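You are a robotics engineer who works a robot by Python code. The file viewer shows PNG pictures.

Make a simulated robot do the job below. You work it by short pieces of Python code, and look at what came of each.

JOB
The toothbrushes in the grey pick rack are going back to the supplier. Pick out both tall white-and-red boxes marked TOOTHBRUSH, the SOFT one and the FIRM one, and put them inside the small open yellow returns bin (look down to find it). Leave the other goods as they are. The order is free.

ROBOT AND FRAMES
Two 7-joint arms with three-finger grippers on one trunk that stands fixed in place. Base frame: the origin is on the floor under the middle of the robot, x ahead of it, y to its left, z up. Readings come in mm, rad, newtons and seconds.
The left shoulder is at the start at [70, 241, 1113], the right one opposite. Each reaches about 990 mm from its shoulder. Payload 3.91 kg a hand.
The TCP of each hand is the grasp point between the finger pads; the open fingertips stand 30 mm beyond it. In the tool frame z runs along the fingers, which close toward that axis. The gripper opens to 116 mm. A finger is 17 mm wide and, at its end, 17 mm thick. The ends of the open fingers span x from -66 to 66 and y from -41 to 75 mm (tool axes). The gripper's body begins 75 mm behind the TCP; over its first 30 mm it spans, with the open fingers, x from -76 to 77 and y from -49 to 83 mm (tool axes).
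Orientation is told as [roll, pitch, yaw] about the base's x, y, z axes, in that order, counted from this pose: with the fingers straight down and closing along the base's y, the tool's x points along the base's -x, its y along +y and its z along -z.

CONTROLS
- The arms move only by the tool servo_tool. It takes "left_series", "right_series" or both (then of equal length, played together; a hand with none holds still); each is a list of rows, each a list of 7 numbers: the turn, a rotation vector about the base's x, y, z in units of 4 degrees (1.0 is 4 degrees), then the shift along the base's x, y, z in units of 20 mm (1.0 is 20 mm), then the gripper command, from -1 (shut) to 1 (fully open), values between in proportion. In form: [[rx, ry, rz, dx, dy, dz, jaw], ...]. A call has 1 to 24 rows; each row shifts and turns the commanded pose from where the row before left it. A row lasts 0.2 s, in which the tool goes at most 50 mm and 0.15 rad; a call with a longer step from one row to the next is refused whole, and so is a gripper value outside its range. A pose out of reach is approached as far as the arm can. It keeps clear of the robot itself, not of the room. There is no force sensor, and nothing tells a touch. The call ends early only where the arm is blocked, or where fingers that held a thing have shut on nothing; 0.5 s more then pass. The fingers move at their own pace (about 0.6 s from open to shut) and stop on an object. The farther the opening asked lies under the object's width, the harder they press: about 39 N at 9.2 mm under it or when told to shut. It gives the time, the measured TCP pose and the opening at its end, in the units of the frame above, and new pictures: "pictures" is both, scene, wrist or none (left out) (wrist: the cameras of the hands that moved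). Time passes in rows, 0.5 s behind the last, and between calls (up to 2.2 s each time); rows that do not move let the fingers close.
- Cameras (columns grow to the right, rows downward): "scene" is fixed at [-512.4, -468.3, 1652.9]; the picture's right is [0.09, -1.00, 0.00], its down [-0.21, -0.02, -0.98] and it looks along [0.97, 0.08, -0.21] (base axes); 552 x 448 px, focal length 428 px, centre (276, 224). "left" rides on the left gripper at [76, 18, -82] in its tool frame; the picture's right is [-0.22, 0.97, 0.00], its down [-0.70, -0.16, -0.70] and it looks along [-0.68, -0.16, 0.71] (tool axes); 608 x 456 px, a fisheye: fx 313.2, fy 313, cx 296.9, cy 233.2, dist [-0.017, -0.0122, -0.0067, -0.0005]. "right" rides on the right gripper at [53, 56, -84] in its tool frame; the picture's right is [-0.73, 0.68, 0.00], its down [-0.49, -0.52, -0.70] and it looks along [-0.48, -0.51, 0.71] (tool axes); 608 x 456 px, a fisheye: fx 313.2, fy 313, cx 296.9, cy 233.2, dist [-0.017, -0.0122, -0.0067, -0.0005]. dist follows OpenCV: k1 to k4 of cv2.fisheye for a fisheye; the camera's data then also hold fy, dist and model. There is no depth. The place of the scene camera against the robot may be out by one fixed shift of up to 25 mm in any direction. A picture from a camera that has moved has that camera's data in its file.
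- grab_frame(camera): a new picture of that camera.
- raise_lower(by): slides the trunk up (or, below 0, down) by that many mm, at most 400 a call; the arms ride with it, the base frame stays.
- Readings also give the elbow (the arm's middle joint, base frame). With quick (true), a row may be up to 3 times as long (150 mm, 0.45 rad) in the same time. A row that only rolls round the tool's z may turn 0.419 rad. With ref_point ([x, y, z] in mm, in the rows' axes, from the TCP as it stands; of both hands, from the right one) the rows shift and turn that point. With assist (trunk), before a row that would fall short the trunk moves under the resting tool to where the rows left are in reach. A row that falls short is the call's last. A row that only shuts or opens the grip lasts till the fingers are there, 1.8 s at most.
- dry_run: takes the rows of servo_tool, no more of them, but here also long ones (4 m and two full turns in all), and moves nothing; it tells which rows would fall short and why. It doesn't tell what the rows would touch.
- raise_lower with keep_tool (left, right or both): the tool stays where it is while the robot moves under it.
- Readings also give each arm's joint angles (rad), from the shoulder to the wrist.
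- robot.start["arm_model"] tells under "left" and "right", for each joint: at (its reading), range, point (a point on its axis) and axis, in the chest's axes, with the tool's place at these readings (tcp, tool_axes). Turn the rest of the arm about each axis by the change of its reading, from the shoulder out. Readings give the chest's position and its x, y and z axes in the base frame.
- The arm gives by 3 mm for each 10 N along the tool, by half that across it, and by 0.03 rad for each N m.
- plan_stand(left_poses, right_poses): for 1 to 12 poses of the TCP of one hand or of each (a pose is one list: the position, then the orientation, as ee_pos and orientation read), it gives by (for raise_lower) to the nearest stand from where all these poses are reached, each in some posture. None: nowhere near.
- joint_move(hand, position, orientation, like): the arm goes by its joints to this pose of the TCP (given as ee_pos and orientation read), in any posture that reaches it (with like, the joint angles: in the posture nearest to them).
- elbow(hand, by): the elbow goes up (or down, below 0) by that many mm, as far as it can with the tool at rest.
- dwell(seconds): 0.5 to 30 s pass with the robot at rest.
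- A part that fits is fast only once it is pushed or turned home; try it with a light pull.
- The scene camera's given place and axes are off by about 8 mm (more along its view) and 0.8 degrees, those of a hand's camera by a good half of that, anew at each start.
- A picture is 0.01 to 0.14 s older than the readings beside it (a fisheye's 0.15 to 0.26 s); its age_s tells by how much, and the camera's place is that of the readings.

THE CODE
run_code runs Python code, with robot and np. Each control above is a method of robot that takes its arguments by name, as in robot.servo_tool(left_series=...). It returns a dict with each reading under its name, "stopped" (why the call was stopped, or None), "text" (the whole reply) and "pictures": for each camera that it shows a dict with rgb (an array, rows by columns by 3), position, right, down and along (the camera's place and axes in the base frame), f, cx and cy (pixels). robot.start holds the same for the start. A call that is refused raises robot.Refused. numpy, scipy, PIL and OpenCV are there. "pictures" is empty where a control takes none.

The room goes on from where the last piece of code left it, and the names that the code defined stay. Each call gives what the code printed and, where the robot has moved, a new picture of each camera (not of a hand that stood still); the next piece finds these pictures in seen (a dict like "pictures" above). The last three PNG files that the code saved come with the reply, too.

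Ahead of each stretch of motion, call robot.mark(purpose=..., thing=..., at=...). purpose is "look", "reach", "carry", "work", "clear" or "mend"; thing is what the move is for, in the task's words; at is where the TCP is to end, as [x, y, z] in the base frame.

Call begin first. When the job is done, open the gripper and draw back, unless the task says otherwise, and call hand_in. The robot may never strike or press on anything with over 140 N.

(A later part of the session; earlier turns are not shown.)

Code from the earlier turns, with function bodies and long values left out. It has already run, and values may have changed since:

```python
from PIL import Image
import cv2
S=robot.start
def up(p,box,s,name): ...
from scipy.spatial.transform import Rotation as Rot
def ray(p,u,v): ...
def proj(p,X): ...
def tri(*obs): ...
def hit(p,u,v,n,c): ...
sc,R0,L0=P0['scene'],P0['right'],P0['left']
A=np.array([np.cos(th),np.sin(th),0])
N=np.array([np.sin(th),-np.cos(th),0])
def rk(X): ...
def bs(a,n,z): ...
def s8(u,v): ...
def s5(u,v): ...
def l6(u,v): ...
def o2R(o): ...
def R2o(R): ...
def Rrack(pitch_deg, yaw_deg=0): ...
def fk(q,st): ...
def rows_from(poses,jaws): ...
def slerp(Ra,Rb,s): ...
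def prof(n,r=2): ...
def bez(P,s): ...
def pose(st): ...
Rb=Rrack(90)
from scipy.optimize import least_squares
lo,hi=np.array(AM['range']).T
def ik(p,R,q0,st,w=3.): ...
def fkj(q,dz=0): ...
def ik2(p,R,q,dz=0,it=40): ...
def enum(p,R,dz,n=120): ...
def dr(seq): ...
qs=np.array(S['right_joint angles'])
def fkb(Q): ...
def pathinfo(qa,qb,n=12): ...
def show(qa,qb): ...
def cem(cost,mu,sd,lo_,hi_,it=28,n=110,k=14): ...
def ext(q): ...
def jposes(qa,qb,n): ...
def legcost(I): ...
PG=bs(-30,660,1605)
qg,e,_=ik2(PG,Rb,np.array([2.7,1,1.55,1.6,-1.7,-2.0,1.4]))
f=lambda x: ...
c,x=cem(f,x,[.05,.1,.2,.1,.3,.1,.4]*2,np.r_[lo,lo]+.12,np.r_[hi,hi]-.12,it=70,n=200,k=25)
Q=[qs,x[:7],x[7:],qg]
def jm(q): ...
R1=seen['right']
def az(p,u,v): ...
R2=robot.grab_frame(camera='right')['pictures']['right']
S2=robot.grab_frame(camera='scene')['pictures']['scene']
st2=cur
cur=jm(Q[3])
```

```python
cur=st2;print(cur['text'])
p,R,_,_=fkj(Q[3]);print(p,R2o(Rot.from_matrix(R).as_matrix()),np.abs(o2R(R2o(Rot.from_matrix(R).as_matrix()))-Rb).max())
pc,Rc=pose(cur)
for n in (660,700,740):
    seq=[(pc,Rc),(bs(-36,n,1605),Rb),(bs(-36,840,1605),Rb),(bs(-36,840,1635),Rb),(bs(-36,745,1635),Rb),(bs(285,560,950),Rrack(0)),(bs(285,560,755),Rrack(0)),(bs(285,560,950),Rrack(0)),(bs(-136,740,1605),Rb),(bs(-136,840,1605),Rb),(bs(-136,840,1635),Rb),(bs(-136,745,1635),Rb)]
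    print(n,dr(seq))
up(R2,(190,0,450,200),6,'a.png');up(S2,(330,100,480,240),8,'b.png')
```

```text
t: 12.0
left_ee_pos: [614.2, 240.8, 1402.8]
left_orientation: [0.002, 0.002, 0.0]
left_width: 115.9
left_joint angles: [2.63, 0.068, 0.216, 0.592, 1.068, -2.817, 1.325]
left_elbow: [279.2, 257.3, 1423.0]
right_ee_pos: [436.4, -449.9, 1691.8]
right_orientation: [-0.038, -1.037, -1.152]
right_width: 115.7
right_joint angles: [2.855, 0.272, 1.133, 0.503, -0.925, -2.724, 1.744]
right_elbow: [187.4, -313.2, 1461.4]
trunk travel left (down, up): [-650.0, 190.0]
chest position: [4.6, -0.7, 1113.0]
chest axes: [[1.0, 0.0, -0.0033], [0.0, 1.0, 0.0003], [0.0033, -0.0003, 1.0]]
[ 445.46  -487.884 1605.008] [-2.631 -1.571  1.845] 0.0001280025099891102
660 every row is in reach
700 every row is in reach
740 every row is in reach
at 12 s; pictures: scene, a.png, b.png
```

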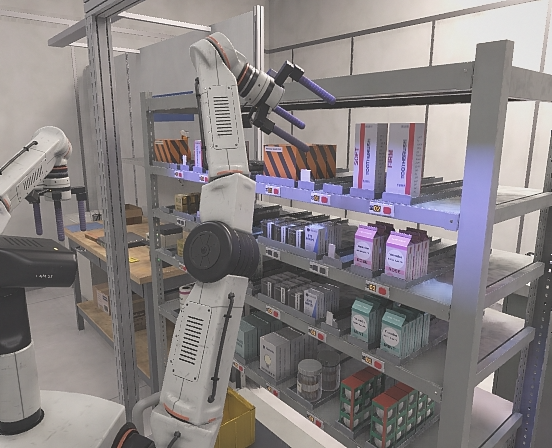

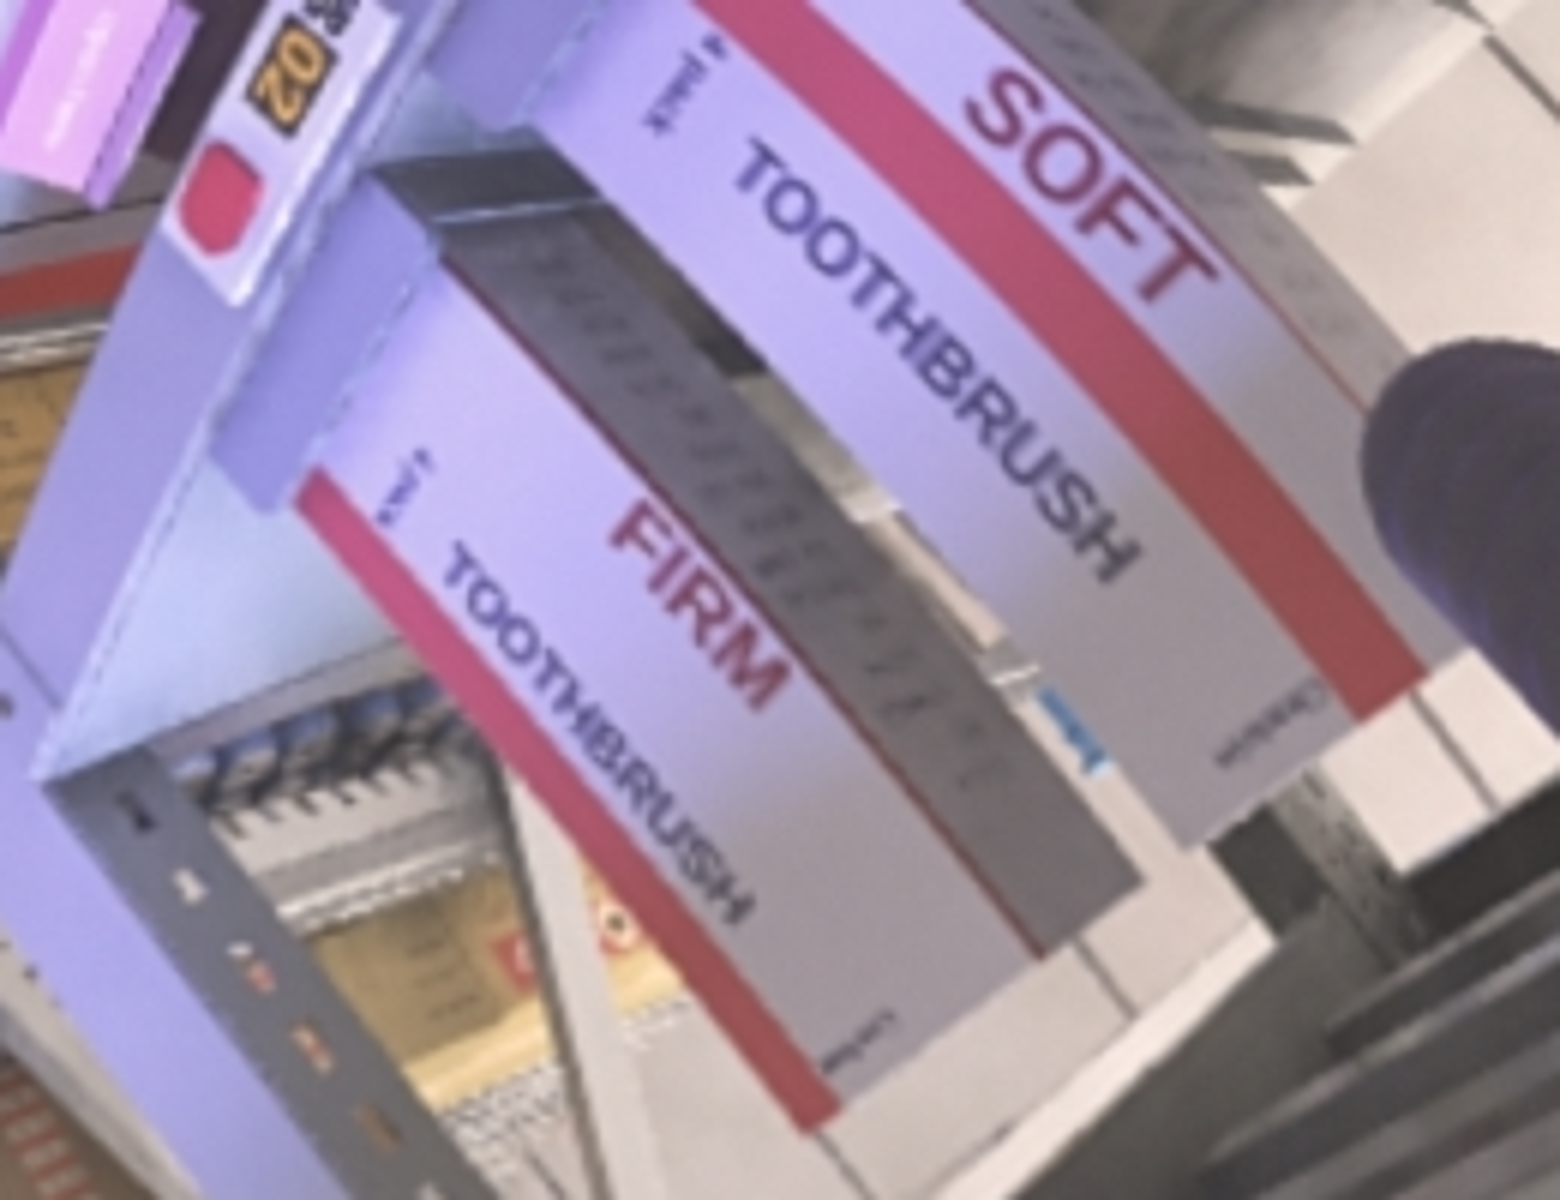

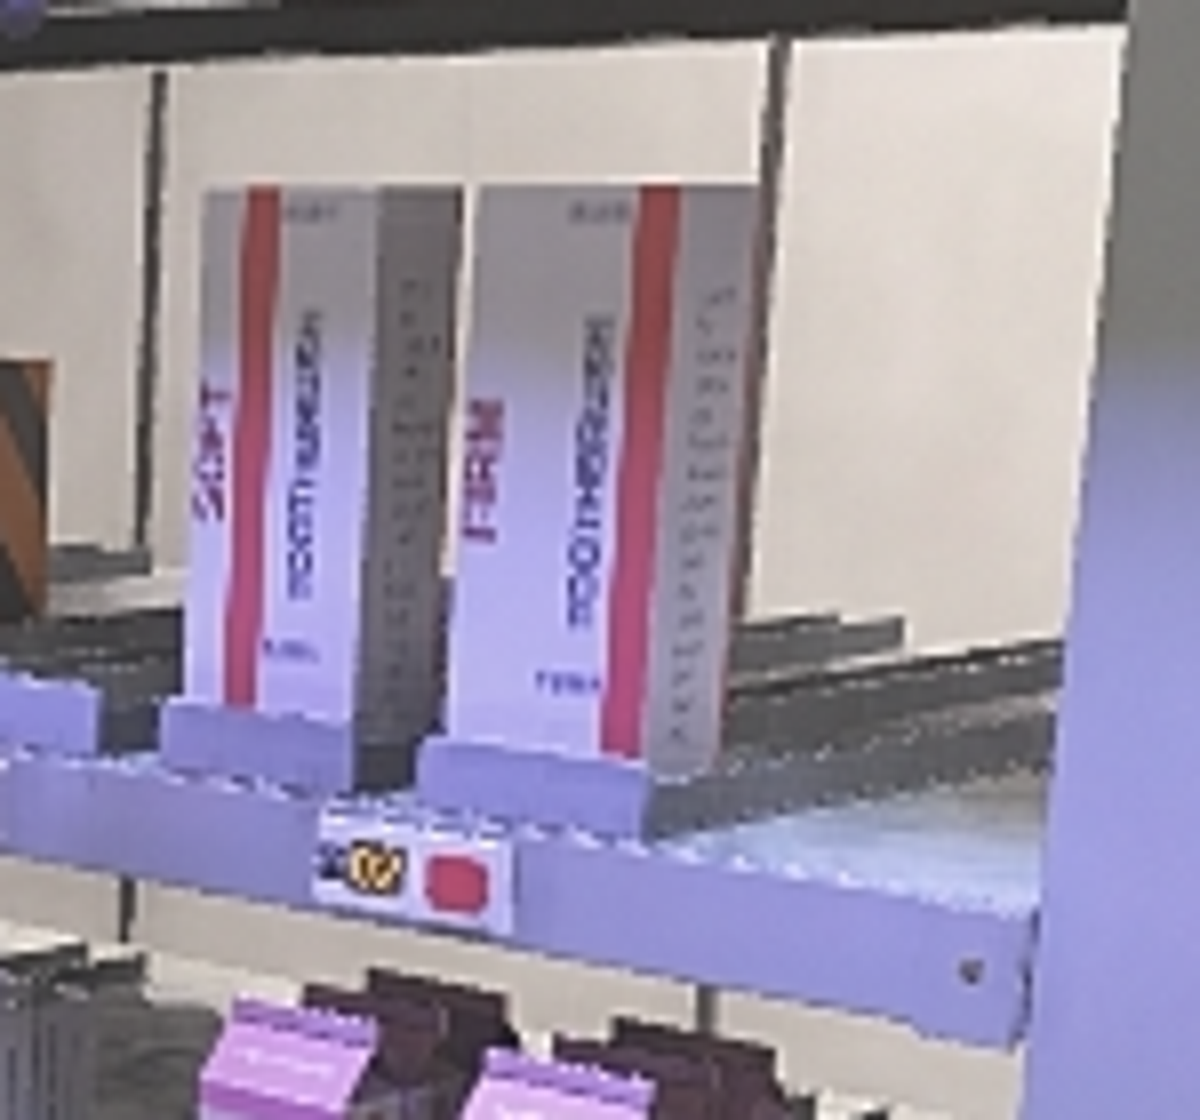

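```python
def fmask(p):
    x=cv2.GaussianBlur(p['rgb'].astype(np.float32),(0,0),.8);r,g,b=x[...,0],x[...,1],x[...,2]
    return (b-g>9)&(g<100)&(r-g<18)&(r-g>-2)
M=(fmask(R0).astype(int)+fmask(R1)+fmask(R2))>=3
M=cv2.morphologyEx(M.astype(np.uint8),cv2.MORPH_CLOSE,np.ones((7,7),np.uint8));M=cv2.morphologyEx(M,cv2.MORPH_OPEN,np.ones((7,7),np.uint8))
def camtool(p,st):
    t,R=pose(st);return R.T@(p['position']-t),R.T@np.array([p['right'],p['down'],p['along']]).T
for p_,s_ in ((R0,S),(R2,st2)): print(*camtool(p_,s_))
ct,cR=camtool(R2,st2);cR=Rot.from_matrix(cR).as_matrix()
cs,_=cv2.findContours(M,cv2.RETR_EXTERNAL,cv2.CHAIN_APPROX_NONE)
F=[(0,66.4),(57.5,-33.2),(-57.5,-33.2)];obs=[]
for c in cs:
    c=c[:,0]
    if len(c)<200: continue
    m=c.mean(0);k=0 if m[0]>420 else (1 if m[0]<200 else 2)
    sel=c[(c[:,1]<[250,320,420][k])&(c[:,0]<590)]
    obs+=[(k,u,v) for u,v in sel[::3]]
base=dict(R2);base.update(position=np.zeros(3),right=np.array([1.,0,0]),down=np.array([0,1.,0]),along=np.array([0,0,1.]))
D=np.array([ray(base,u,v)[1] for k,u,v in obs]);KK=np.array([o[0] for o in obs]);FC=np.array(F)[KK]
def fres(x):
    o=ct+x[:3];d=D@(Rot.from_rotvec(x[3:6]).as_matrix()@cR).T
    w=np.c_[FC,np.zeros(len(FC))]-o
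    zz=np.minimum(((w*d).sum(1)*d[:,2]-w[:,2])/(1-d[:,2]**2),21.5+x[8]);w[:,2]+=zz
    dist=np.linalg.norm(np.cross(w,d),axis=1)
    return np.r_[(dist-x[6]-x[7]*(21.5-zz))/.3,x[:3]/5,x[3:6]/.01,x[8]/.3]
r=least_squares(fres,[0,0,0,0,0,0,8.5,0,0],loss='soft_l1');print(r.x,np.degrees(r.x[3:6]),np.std(r.fun[:-7])*.3,len(obs));CX=r.x
im=np.ascontiguousarray(R2['rgb']).copy()
for k,u,v in obs: im[v,u]=(0,255,0)
Image.fromarray(im).resize((1216,912)).save('a.png')
def corr(p):
    C=np.array([p['right'],p['down'],p['along']]).T;R=C@cR.T
    C2=R@Rot.from_rotvec(CX[3:6]).as_matrix()@cR;q=dict(p);q.update(position=p['position']+R@CX[:3],right=C2[:,0],down=C2[:,1],along=C2[:,2]);return q
def r6(u,v): return (190+u/6-.5,v/6-.5)
def t8(u,v): return (330+u/8-.5,100+v/8-.5)
for nm,a_,b_ in [('firmTR',(808,1137),(682,184)),('firmTL',(1045,960),(477,186)),('softTR',(1185,852),(378,186)),('softStripeR',(1362,722),(280,187)),('softStripeL',(1430,678),(249,187)),('firmLipR',(283,512),(648,762)),('firmLipL',(440,240),(425,735)),('softLipR',(508,132),(353,720)),('btn',(218,200),(457,883))]:
    for cam in (R2,corr(R2)):
        X,e=tri((cam,*r6(*a_)),(S2,*t8(*b_)));print(nm,rk(X).round(1),e,end=' | ')
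    print()
```

```text
[ 53.168  56.368 -83.881] [[-0.732 -0.487 -0.477]
 [ 0.681 -0.523 -0.513]
 [ 0.001 -0.7    0.714]]
[ 52.319  54.852 -83.394] [[-0.733 -0.484 -0.478]
 [ 0.68  -0.525 -0.511]
 [-0.004 -0.7    0.714]]
[-0.078 -2.156  7.496  0.002 -0.006 -0.003  5.955  0.001 -0.015] [ 0.111 -0.372 -0.147] 2.1993933133188697 365
firmTR [-163.2  802.8 1680.9] [7.7, 7.7] | firmTR [-163.   803.  1680.2] [7.0, 7.0] | 
firmTL [ -97.2  803.8 1681.5] [7.8, 7.8] | firmTL [ -97.6  803.  1680.7] [7.0, 7.0] | 
softTR [ -63.6  803.1 1681.7] [7.4, 7.4] | softTR [ -64.5  801.8 1680.8] [6.5, 6.5] | 
softStripeR [ -27.3  804.  1682.1] [7.5, 7.5] | softStripeR [ -28.9  801.9 1681. ] [6.5, 6.5] | 
softStripeL [ -15.   804.8 1682.5] [7.8, 7.8] | softStripeL [ -16.8  802.4 1681.4] [6.7, 6.7] | 
firmLipR [-166.1  803.8 1521.7] [4.7, 4.7] | firmLipR [-166.3  804.2 1522.7] [5.8, 5.8] | 
firmLipL [ -92.4  803.4 1521.5] [4.8, 4.8] | firmLipL [ -93.4  802.8 1522.7] [6.0, 6.0] | 
softLipR [ -66.3  803.  1522.6] [4.0, 4.0] | softLipR [ -67.6  802.1 1523.9] [5.2, 5.2] | 
btn [-113.7  792.7 1480.8] [4.0, 4.0] | btn [-114.6  792.9 1482.3] [5.6, 5.6] |
at 12 s; pictures: a.png
```

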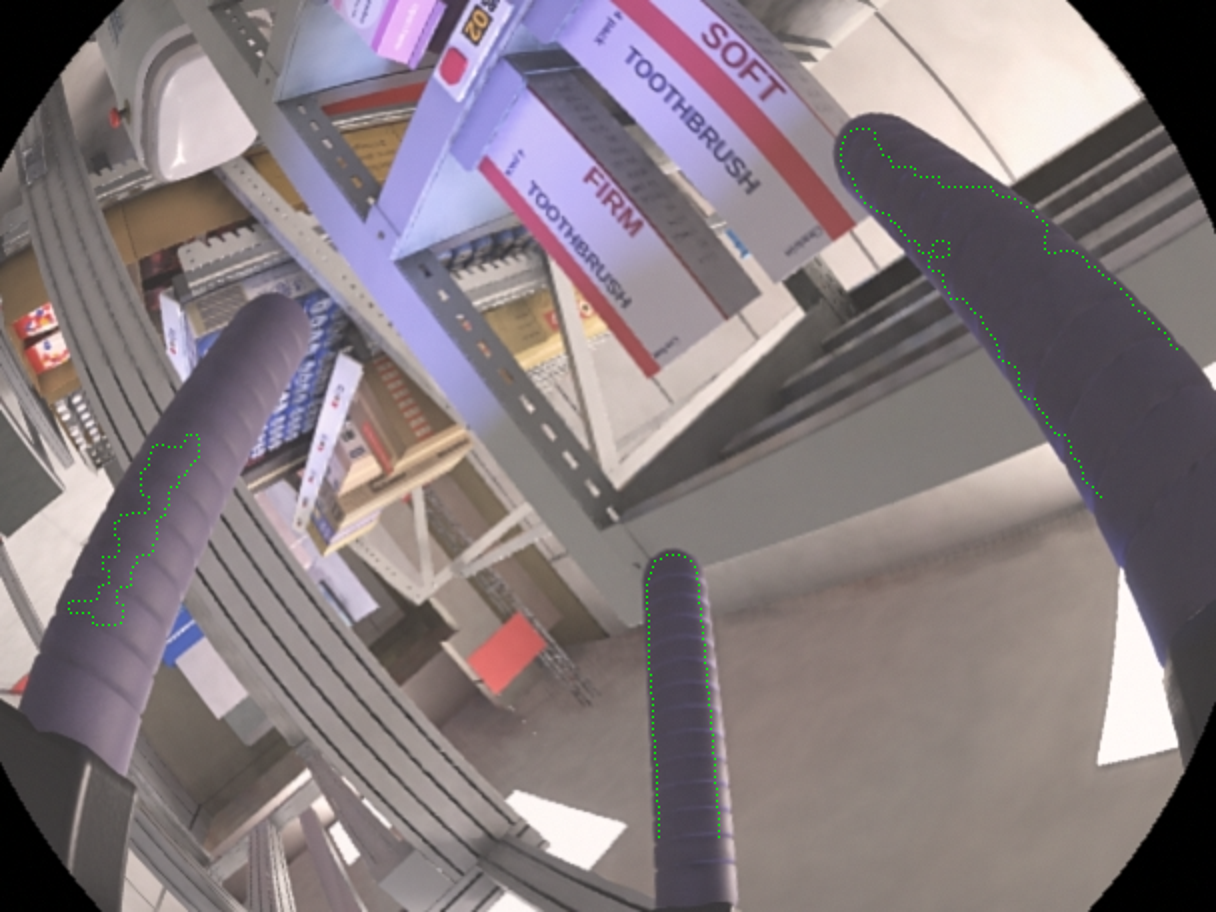

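```python
from scipy.ndimage import map_coordinates
man={0:[(1043,185),(1060,152),(1100,142),(1150,158),(1230,212),(1330,285),(1430,378),(1060,232),(1130,312),(1240,440),(1330,575),(1400,700)],
1:[(388,410),(375,378),(345,366),(310,378),(230,480),(140,620),(70,760),(375,455),(300,595),(240,720),(195,830)],
2:[(840,686),(812,700),(804,740),(810,900),(815,1050),(870,700),(882,740),(902,900),(915,1050)]}
ct=np.array([53.,55.8,-83.7])
obs=[(k,u/2.5-.5,v/2.5-.5) for k in man for u,v in man[k]]
def sdf(x,D,FC):
    o=ct+x[:3];d=D@(Rot.from_rotvec(x[3:6]).as_matrix()@cR).T
    w=np.c_[FC,np.zeros(len(FC))]-o
    zz=np.minimum(((w*d).sum(1)*d[:,2]-w[:,2])/(1-d[:,2]**2),21.5);w[:,2]+=zz
    return np.linalg.norm(np.cross(w,d),axis=1)-x[6]-x[7]*(21.5-zz)
def fit(obs):
    D=np.array([ray(base,u,v)[1] for k,u,v in obs]);FC=np.array(F)[[o[0] for o in obs]]
    r=least_squares(lambda x:np.r_[sdf(x,D,FC)/.3,x[:3]/4,x[3:6]/.007],[0,0,0,0,0,0,8.5,0],loss='soft_l1')
    print(r.x,np.degrees(r.x[3:6]),np.std(r.fun[:-6])*.3,len(obs));return r.x
CX=fit(obs)
G=sum(np.minimum(np.sqrt(sum(cv2.Sobel(p['rgb'].astype(np.float32),-1,*o)**2 for o in((1,0),(0,1))).sum(2)),1e9)**.5 for p in(R0,R1,R2))
uu,vv=np.meshgrid(np.arange(0,608,2),np.arange(0,456,2));DD=np.array([ray(base,u,v)[1] if np.hypot(u-297,v-233)<335 else [0,0,1] for u,v in zip(uu.ravel(),vv.ravel())])
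obs2=[]
for k in range(3):
    s=sdf(CX,DD,np.tile(F[k],(len(DD),1))).reshape(uu.shape);gy,gx=np.gradient(s)
    c=max(cv2.findContours((s<0).astype(np.uint8),cv2.RETR_EXTERNAL,cv2.CHAIN_APPROX_NONE)[0],key=len)[:,0]
    for i,j in c[::4]:
        if j*2>[250,320,430][k] or np.hypot(i*2-297,j*2-233)>305: continue
        n=np.array([gx[j,i],gy[j,i]]);n/=np.linalg.norm(n);t=np.arange(-2.5,4.5,.1)
        g=map_coordinates(G,[j*2+t*n[1],i*2+t*n[0]],order=3);b=t[g.argmax()];obs2.append((k,i*2+b*n[0],j*2+b*n[1]))
CX=fit(obs2)
im=np.ascontiguousarray(R2['rgb']).copy()
for k,u,v in obs2: im[int(round(v)),int(round(u))]=(0,255,0)
Image.fromarray(im).resize((1216,912)).save('a.png')
FE=[('firmTR',(808,1137),(682,184)),('firmTL',(1045,960),(477,186)),('softTR',(1185,852),(378,186)),('softStripeR',(1362,722),(280,187)),('softStripeL',(1430,678),(249,187)),('firmLipR',(283,512),(648,762)),('firmLipL',(440,240),(425,735)),('softLipR',(508,132),(353,720)),('btn',(218,200),(457,883))]
for nm,a_,b_ in FE:
    X,e=tri((corr(R2),*r6(*a_)),(S2,*t8(*b_)));print(nm,rk(X).round(1),e,rk(hit(corr(R2),*r6(*a_),N,805)).round(1))
```

```text
[-2.748 -4.023  9.474  0.003  0.003 -0.002  8.2    0.002] [ 0.199  0.173 -0.14 ] 0.2312949989697859 32
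[-2.735 -3.66  10.103  0.005  0.002 -0.     8.36   0.001] [ 0.308  0.109 -0.02 ] 0.1268191726794936 133
firmTR [-163.8  801.8 1679.4] [6.2, 6.2] [-167.2  805.  1685.6]
firmTL [ -98.8  801.5 1680. ] [6.3, 6.3] [-101.6  805.  1686.2]
softTR [ -66.   800.  1680.1] [5.9, 5.9] [ -69.1  805.  1686. ]
softStripeR [ -30.7  799.7 1680.4] [5.9, 5.9] [ -33.1  805.  1686.3]
softStripeL [ -18.8  800.1 1680.8] [6.2, 6.2] [ -20.8  805.  1687. ]
firmLipR [-167.3  802.5 1522.8] [5.6, 5.6] [-169.5  805.  1527.4]
firmLipL [ -94.7  801.  1523. ] [6.0, 6.0] [ -97.9  805.  1527.1]
softLipR [ -69.2  800.2 1524.3] [5.3, 5.3] [ -72.5  805.  1527. ]
btn [-115.9  791.2 1482.7] [5.6, 5.6] [-127.4  805.  1477.5]
at 12 s; pictures: a.png
```

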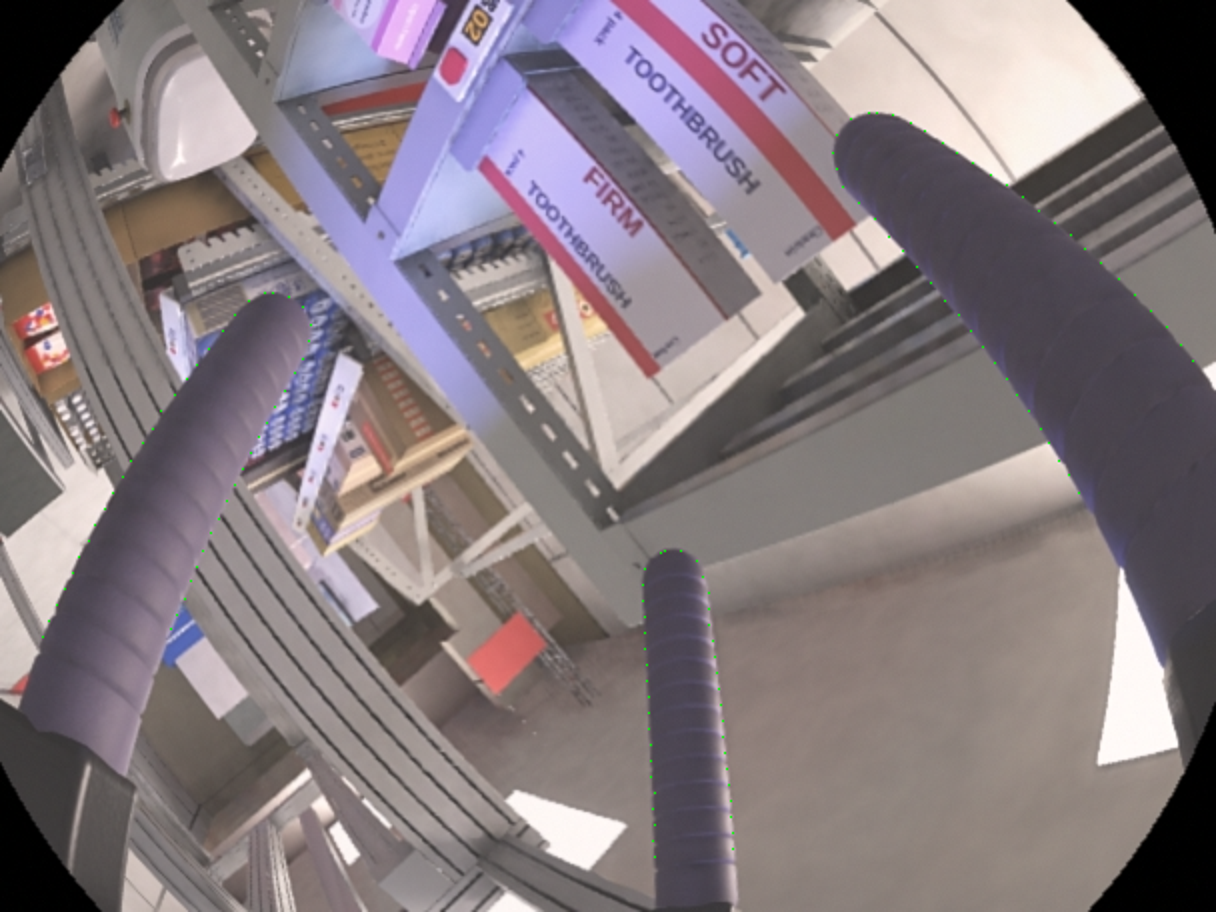

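```python
def go(poses,jaws,**k):
    global cur
    rows=rows_from(poses,jaws)
    d=robot.dry_run(right_series=rows)['text']
    if 'every row' not in d: print(d); raise RuntimeError('dry')
    cur=robot.servo_tool(right_series=rows,**k)
    p,R=pose(cur)
    print('t',cur['t'],'stopped',cur['stopped'],'pos',rk(p).round(1),'rot err',np.degrees(rk(Rot.from_matrix(R@poses[-1][1].T).as_rotvec())).round(2),'w',cur['right_width'],cur['right_joint angles'],cur['right_elbow'],cur['chest position'])
    return cur
pc,Rc=pose(cur);p1=bs(-50,720,1610)
go([(bez([pc,bs(-45,670,1625),p1],s),slerp(Rc,Rb,s)) for s in prof(8)],[1]*8);
```

```text
t 14.2 stopped None pos [ -50.6  719.6 1611.1] rot err [ 0.02 -0.33  0.02] w 115.7 [2.693, 1.087, 1.573, 1.62, -1.761, -2.049, 1.358] [156.4, -550.8, 1294.7] [4.0, -2.3, 1113.2]
at 14 s; pictures: scene, right
```

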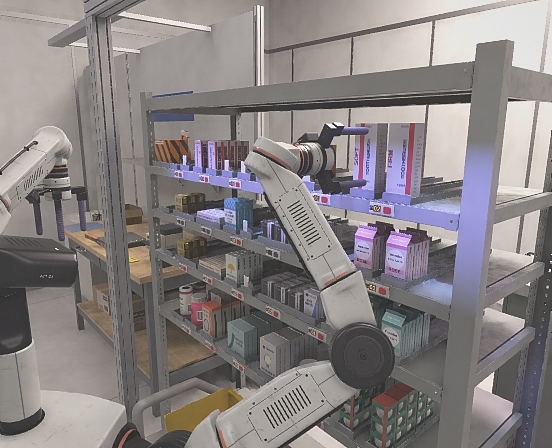

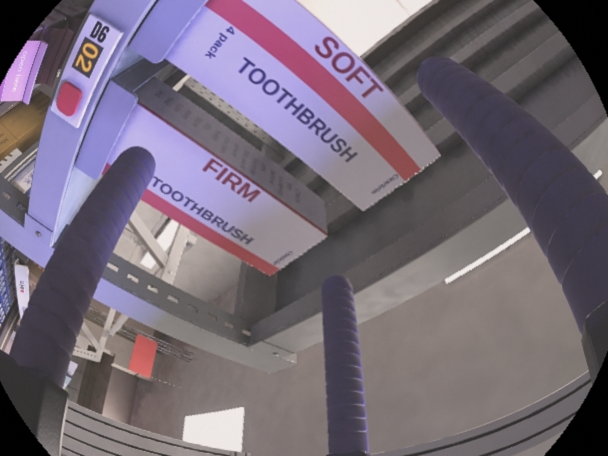

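```python
R3=seen['right'];S3=seen['scene'];st3=cur
up(R3,(230,100,470,380),5,'a.png');up(R3,(20,0,320,260),5,'b.png');up(S3,(120,360,280,448),9,'c.png')
```

```text
at 14 s; pictures: a.png, b.png, c.png
```

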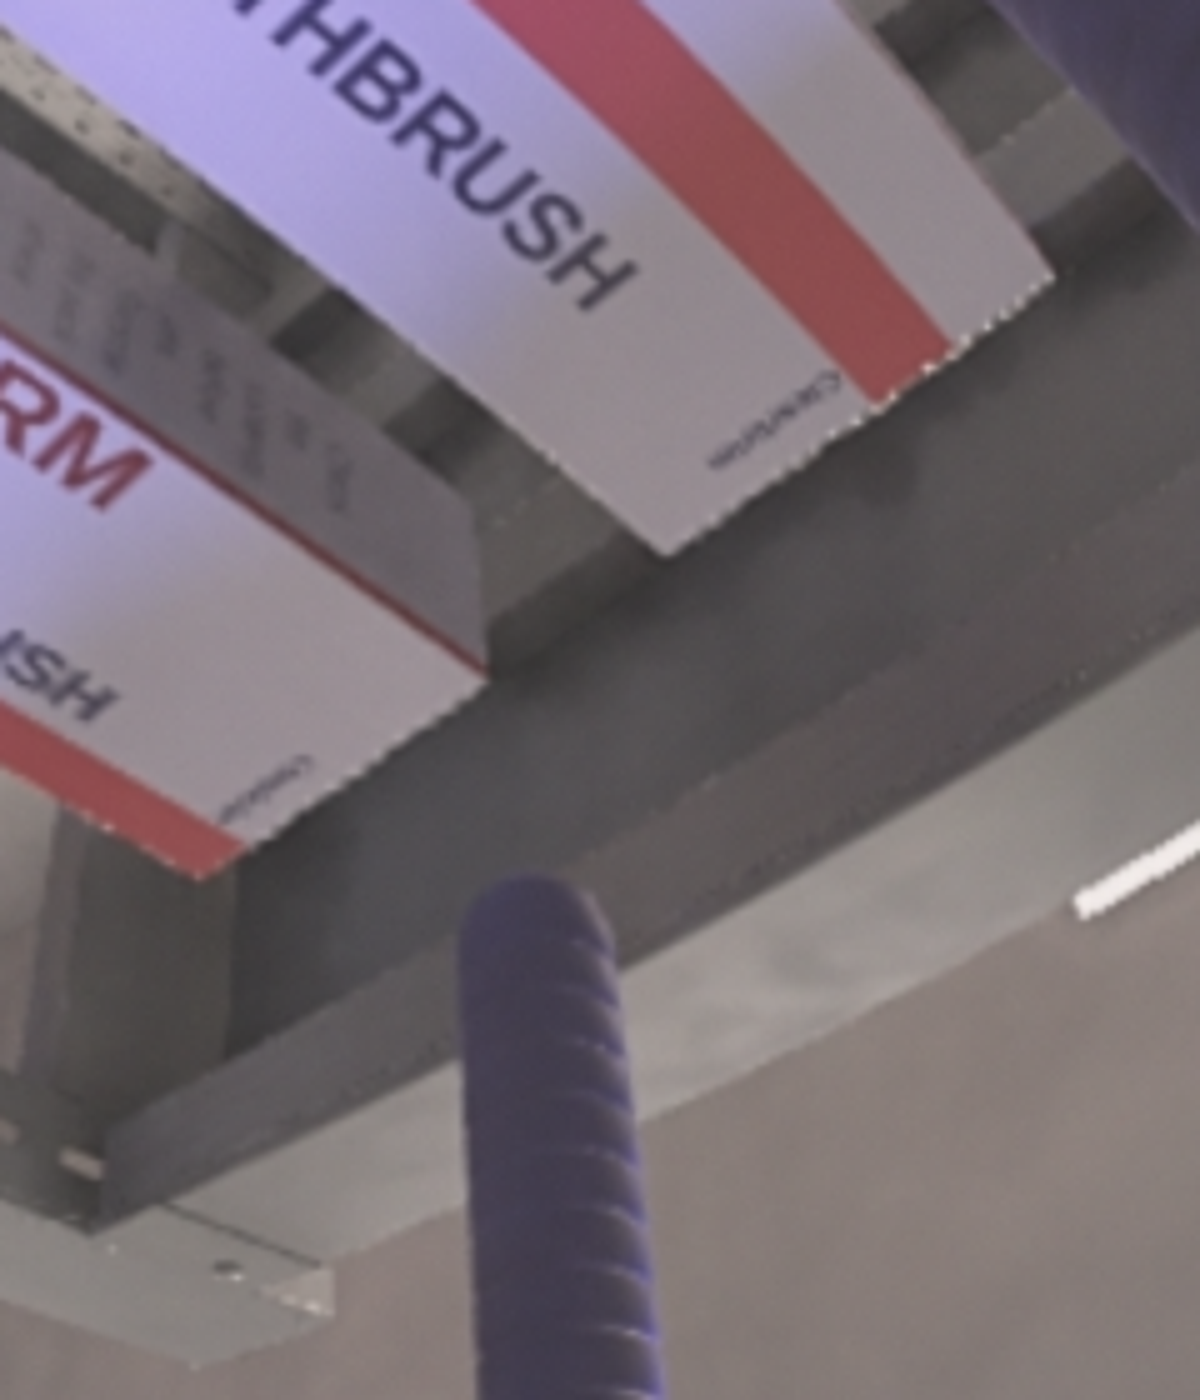

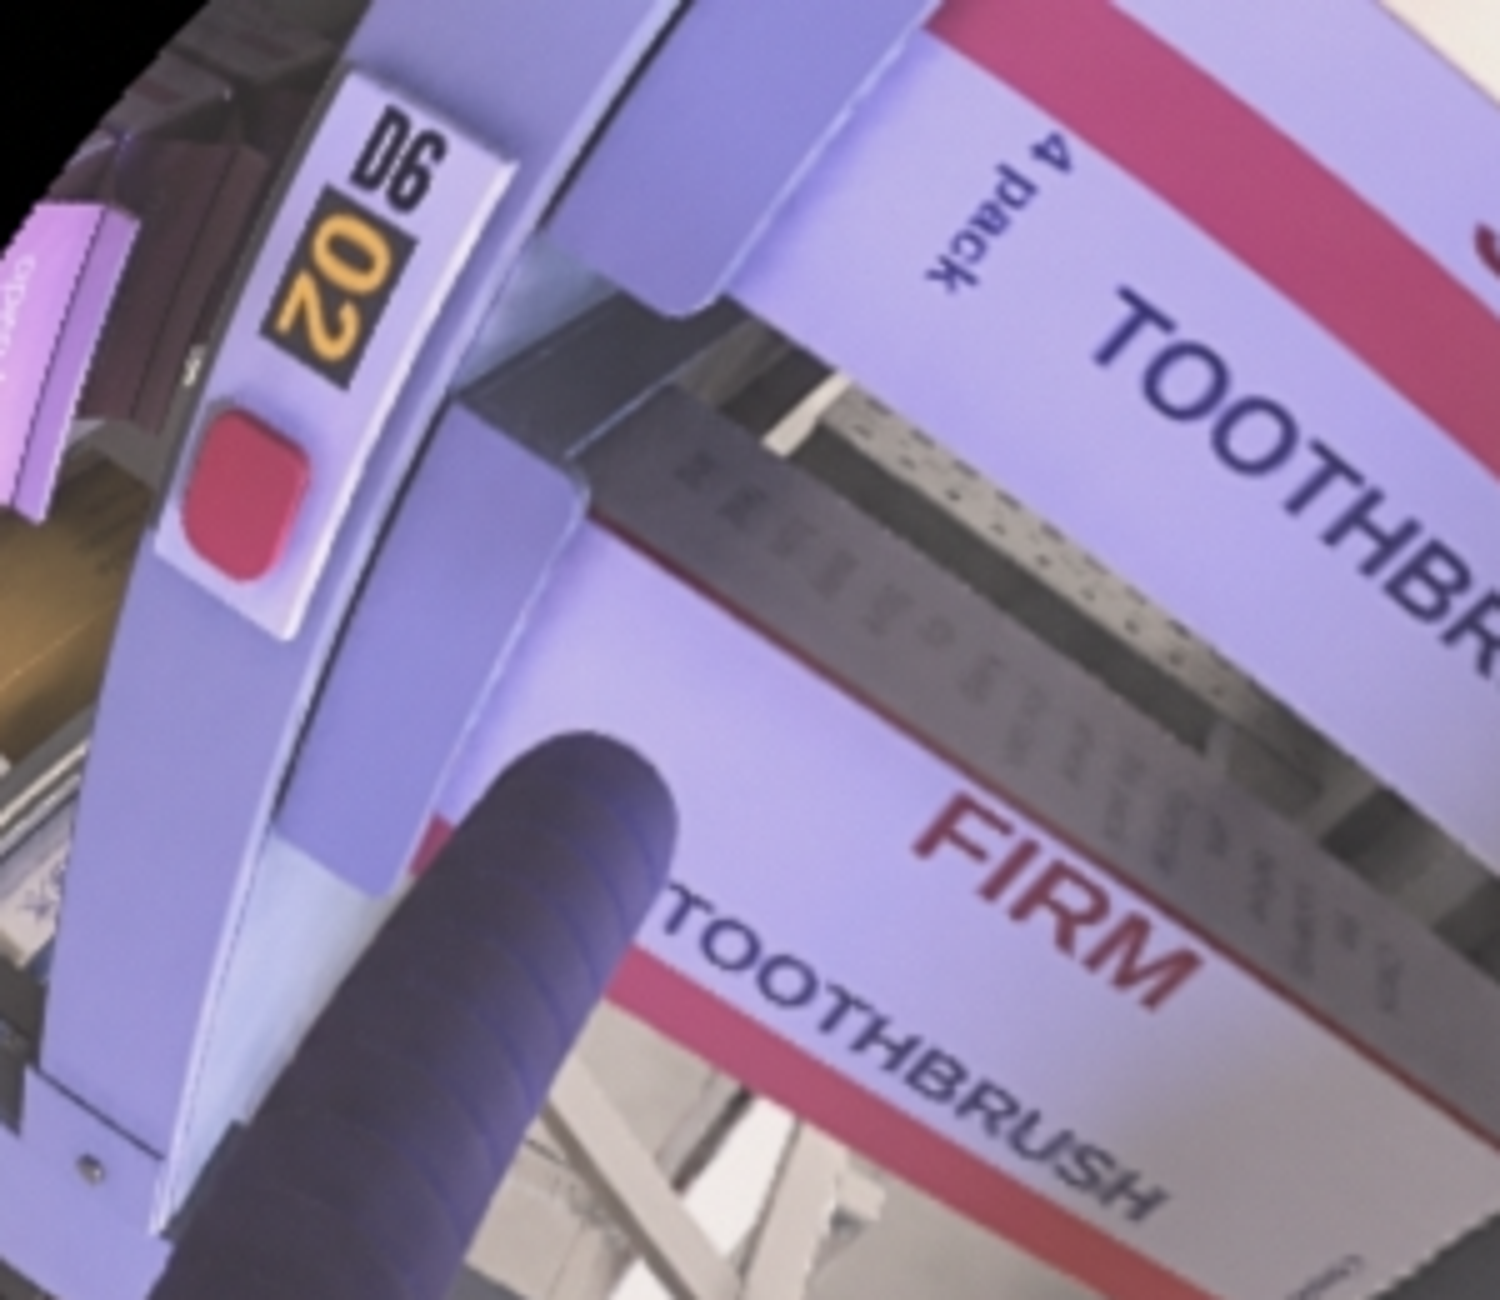

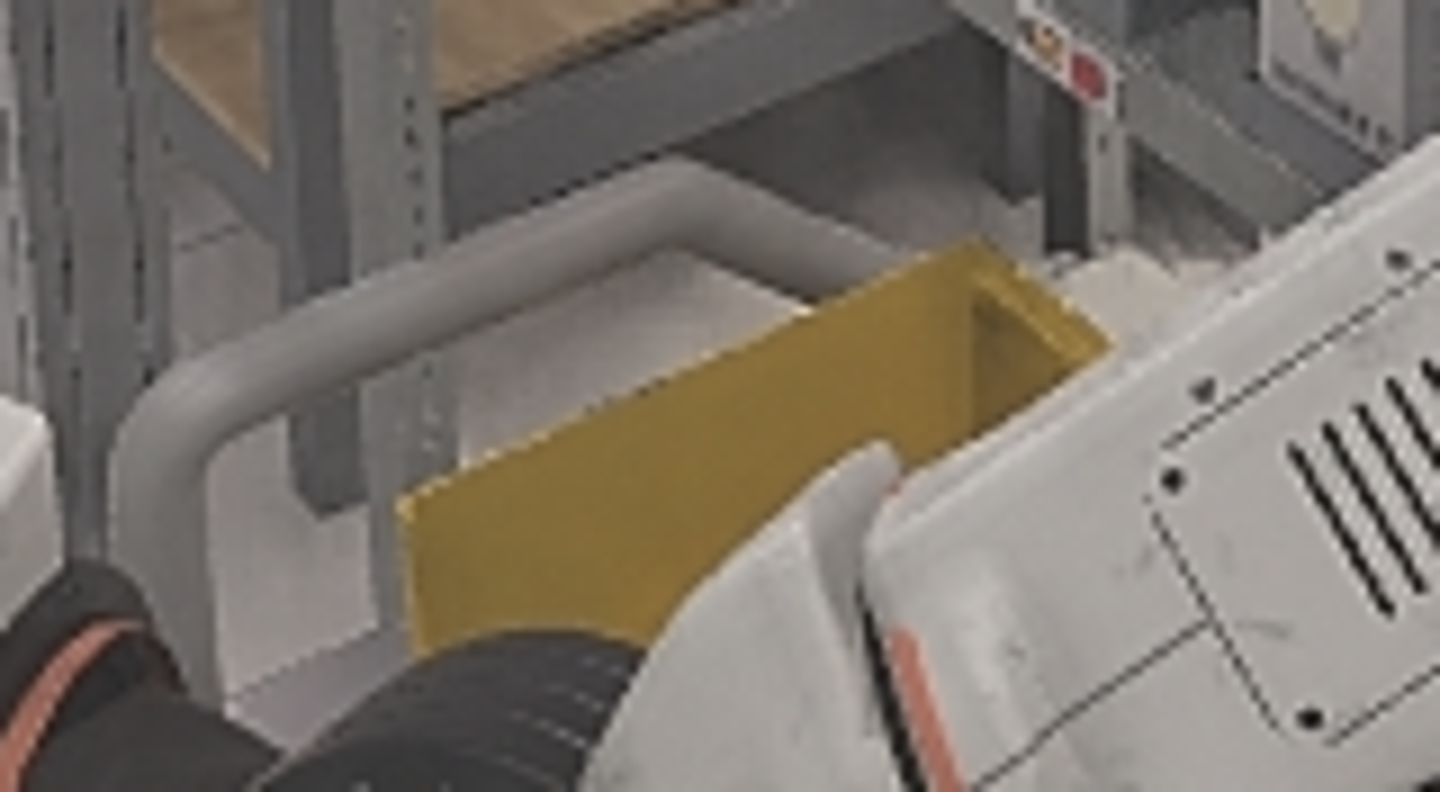

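```python
def a5(u,v): return (230+u/5-.5,100+v/5-.5)
def b5(u,v): return (20+u/5-.5,v/5-.5)
C2,C3=corr(R2),corr(R3)
PTS={}
for nm,a_,b_ in [('firmTR',(808,1137),a5(200,882)),('firmTL',(1045,960),a5(489,678)),('firmTLback',(1143,882),a5(472,505)),('softTR',(1185,852),a5(666,558)),('softStripeR',(1362,722),a5(879,409)),('softStripeL',(1430,678),a5(958,352)),('firmLipR',(283,512),b5(378,903)),('firmLipL',(440,240),b5(590,482)),('softLipR',(508,132),b5(688,328)),('btn',(218,200),b5(245,495)),('modcorner',(237,305),b5(288,642)),('softT',(752,137),b5(1127,287)),('softH',(1143,548),a5(637,268)),('firmLipBL',(368,172),b5(452,398)),('firmLipBR',(212,445),b5(272,830))]:
    X,e=tri((C2,*r6(*a_)),(C3,*b_));PTS[nm]=X;X0,e0=tri((R2,*r6(*a_)),(R3,*b_));print(nm,rk(X).round(1),e,'  raw',rk(X0).round(1),e0)
X,e=tri((C2,303.5,262.5),(C3,*a5(100,1232)));print('beam bottom',rk(X),e)
nf=np.mean([PTS[k]@N for k in('softTR','softStripeR','softStripeL','softH','softT')]);print(nf)
for uv in [a5(1055,278),a5(833,0),b5(1372,0),a5(666,558),b5(728,297)]: print(rk(hit(C3,*uv,N,nf)).round(1))
print('soft back',rk(hit(C2,*r6(1400,345),A,-2)),rk(hit(C2,*r6(1365,415),N,nf)))
```

```text
firmTR [-165.6  805.3 1685.7] [1.4, 1.4]   raw [-166.2  804.2 1688.5] [1.1, 1.1]
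firmTL [-100.7  806.6 1686.1] [1.6, 1.6]   raw [ -99.3  805.7 1689.4] [0.5, 0.5]
firmTLback [-100.9  845.5 1685.5] [2.3, 2.3]   raw [ -99.5  846.6 1689. ] [0.4, 0.4]
softTR [ -67.5  805.4 1685.8] [1.6, 1.6]   raw [ -64.8  804.3 1689.2] [0.3, 0.3]
softStripeR [ -31.6  805.2 1685.9] [1.6, 1.6]   raw [ -27.4  803.8 1689.5] [0.0, 0.0]
softStripeL [ -19.   805.6 1686.4] [2.0, 2.0]   raw [ -14.3  804.1 1690.1] [0.6, 0.6]
firmLipR [-170.3  804.6 1527.1] [0.9, 0.9]   raw [-173.1  805.9 1523.3] [3.7, 3.7]
firmLipL [ -95.5  804.1 1527.9] [1.4, 1.4]   raw [ -98.5  810.8 1521.9] [0.6, 0.6]
softLipR [ -70.9  802.8 1528.5] [0.2, 0.2]   raw [ -72.6  810.4 1522.2] [1.5, 1.5]
btn [-115.2  792.1 1489.2] [1.2, 1.2]   raw [-120.9  799.6 1479.1] [1.3, 1.3]
modcorner [-133.   795.9 1501.5] [0.8, 0.8]   raw [-137.3  800.4 1494.4] [1.8, 1.8]
softT [ -40.7  803.6 1564.3] [1.3, 1.3]   raw [ -38.9  808.6 1561.7] [0.1, 0.1]
softH [ -41.5  806.2 1648.6] [1.6, 1.6]   raw [ -38.2  806.4 1651. ] [0.1, 0.1]
firmLipBL [ -97.2  805.5 1506.1] [1.3, 1.3]   raw [-101.7  814.5 1497.2] [0.7, 0.7]
firmLipBR [-168.1  801.3 1507.1] [0.2, 0.2]   raw [-171.4  803.1 1502. ] [2.5, 2.5]
beam bottom [-273.682  796.413 1746.067] [0.1, 0.1]
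805.2011373002272
[  -1.2  805.2 1684.6]
[  -1.4  805.2 1636.3]
[  -1.4  805.2 1561.1]
[ -65.7  805.2 1684.7]
[ -66.3  805.2 1529.9]
soft back [  -2.     836.983 1646.756] [  -3.856  805.201 1655.198]
at 14 s; pictures: none, as the robot has not moved
```

```python
up(sc,(370,270,470,390),10,'a.png');up(S3,(290,110,380,205),12,'b.png');up(S2,(235,50,345,170),10,'c.png')
```

```text
at 14 s; pictures: a.png, b.png, c.png
```

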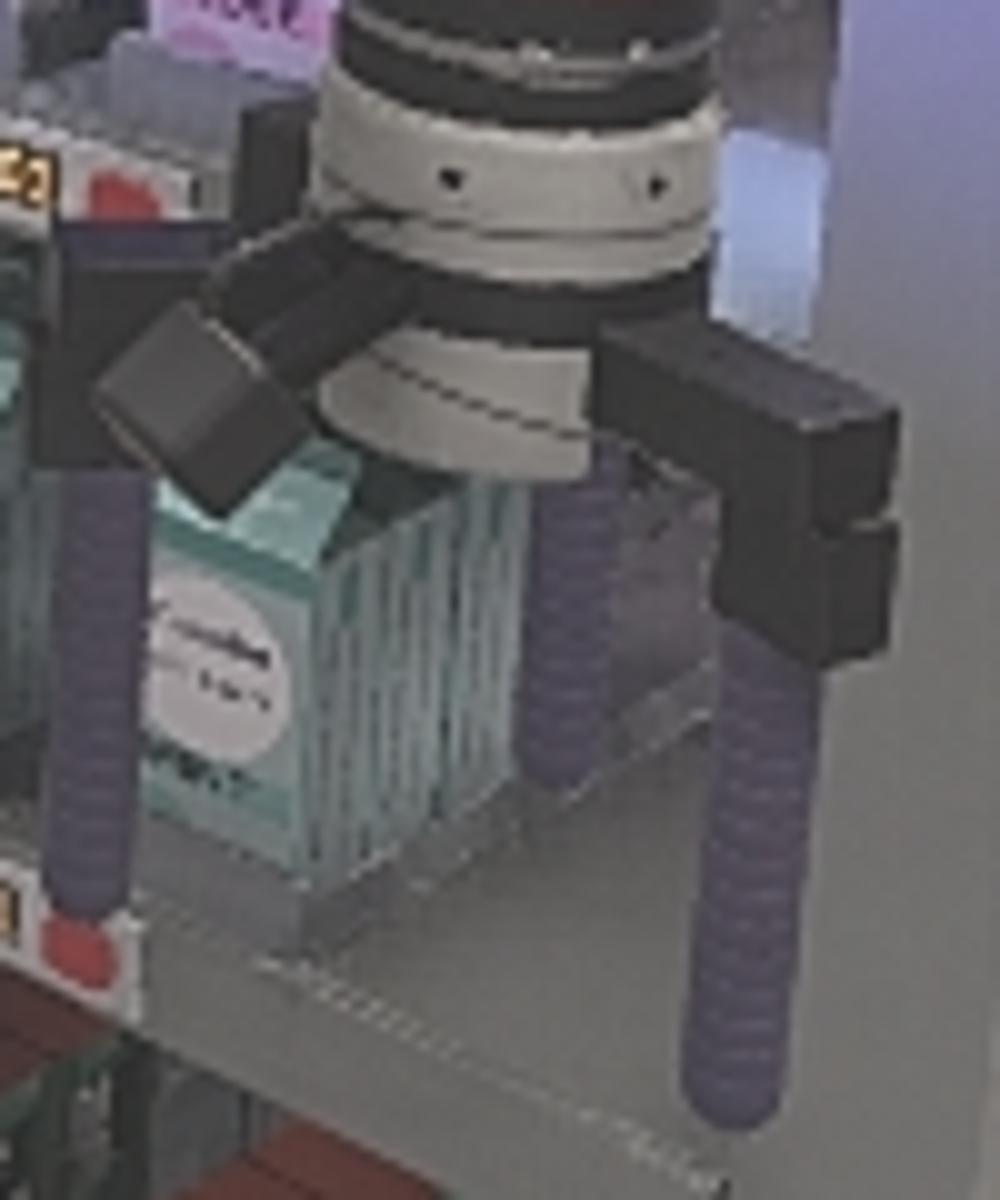

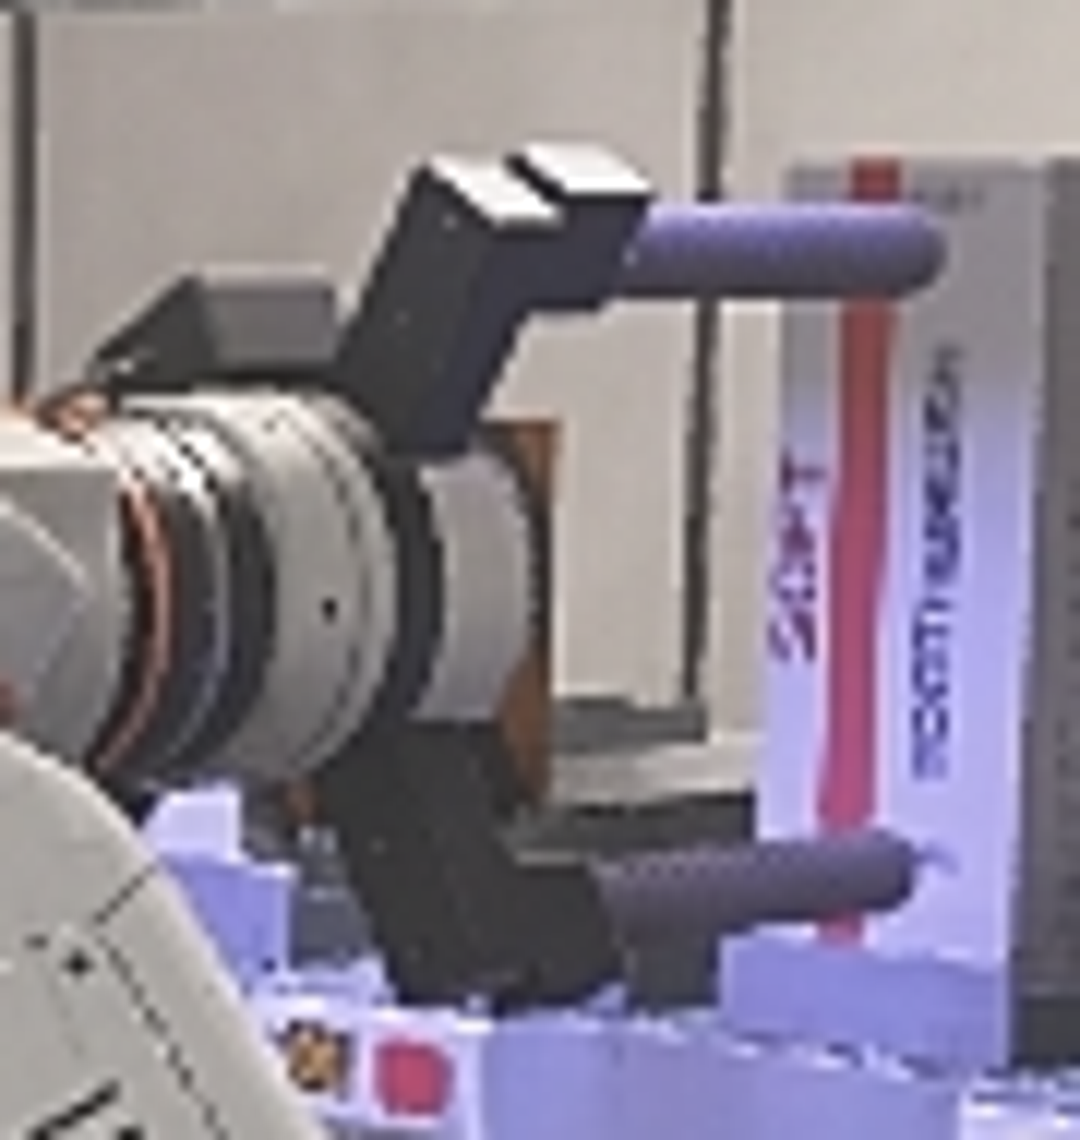

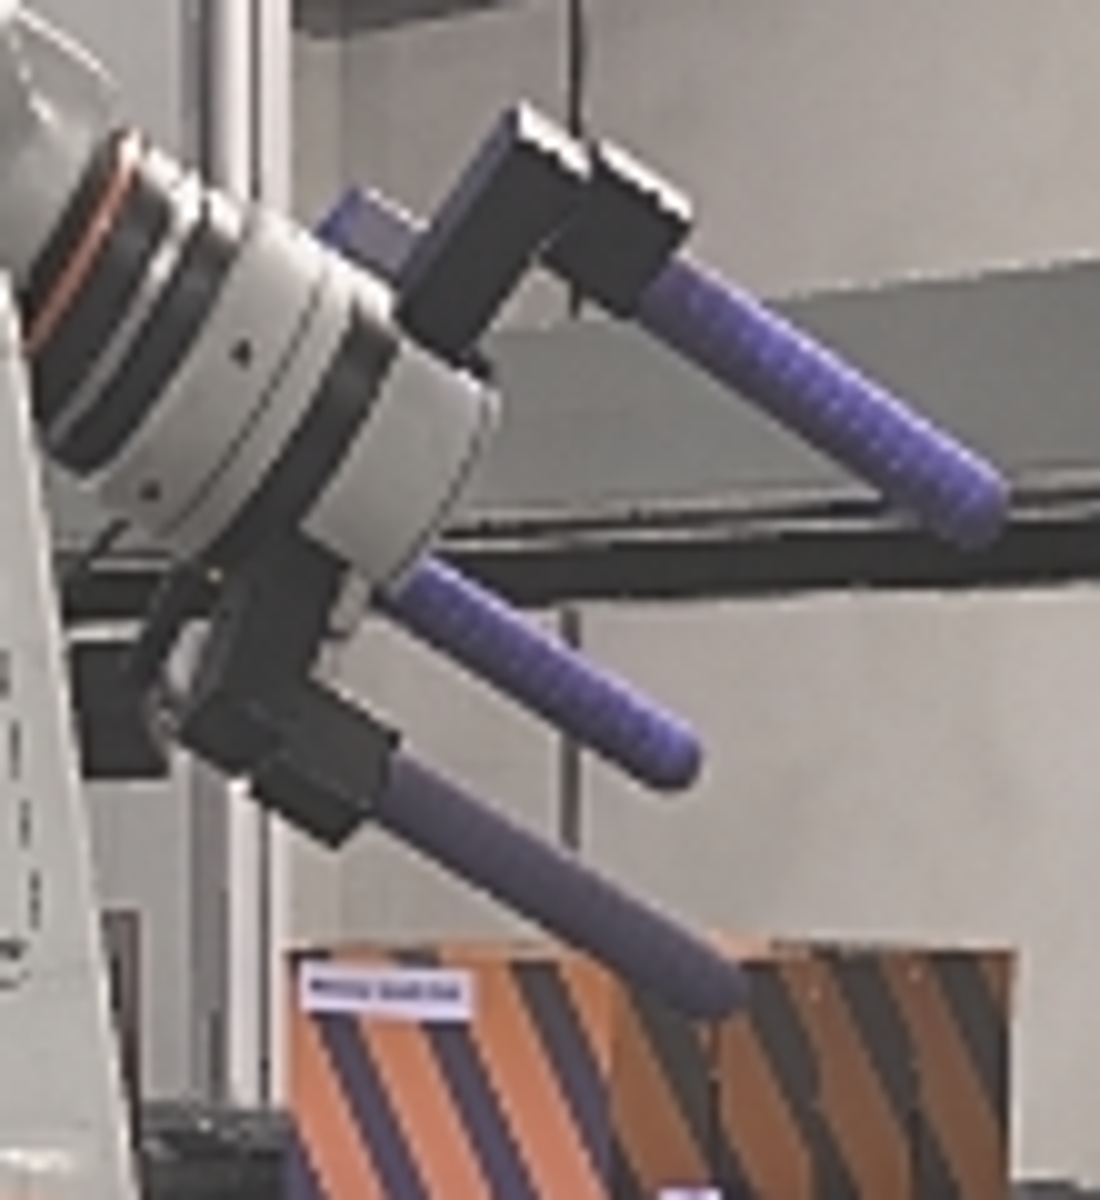

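```python
def jw(w): return float(np.clip(w/58-1,-1,1))
pc,Rc=pose(cur);pg=bs(-48,804,1607)
robot.mark(purpose='reach',thing='SOFT toothbrush box',at=[float(v) for v in pg])
poses=[(bez([pc,bs(-49,760,1607),pg],s),slerp(Rc,Rb,s)) for s in prof(6)]
poses+=[poses[-1]]*3
go(poses,[1]*7+[jw(84)]*2);
```

```text
t 17.2 stopped None pos [ -49.9  805.6 1603.9] rot err [ 0.06  0.21 -0.09] w 90.2 [2.632, 1.082, 1.518, 1.45, -1.925, -1.772, 1.211] [168.2, -554.1, 1288.8] [4.5, -2.8, 1113.1]
at 17 s; pictures: scene, right
```

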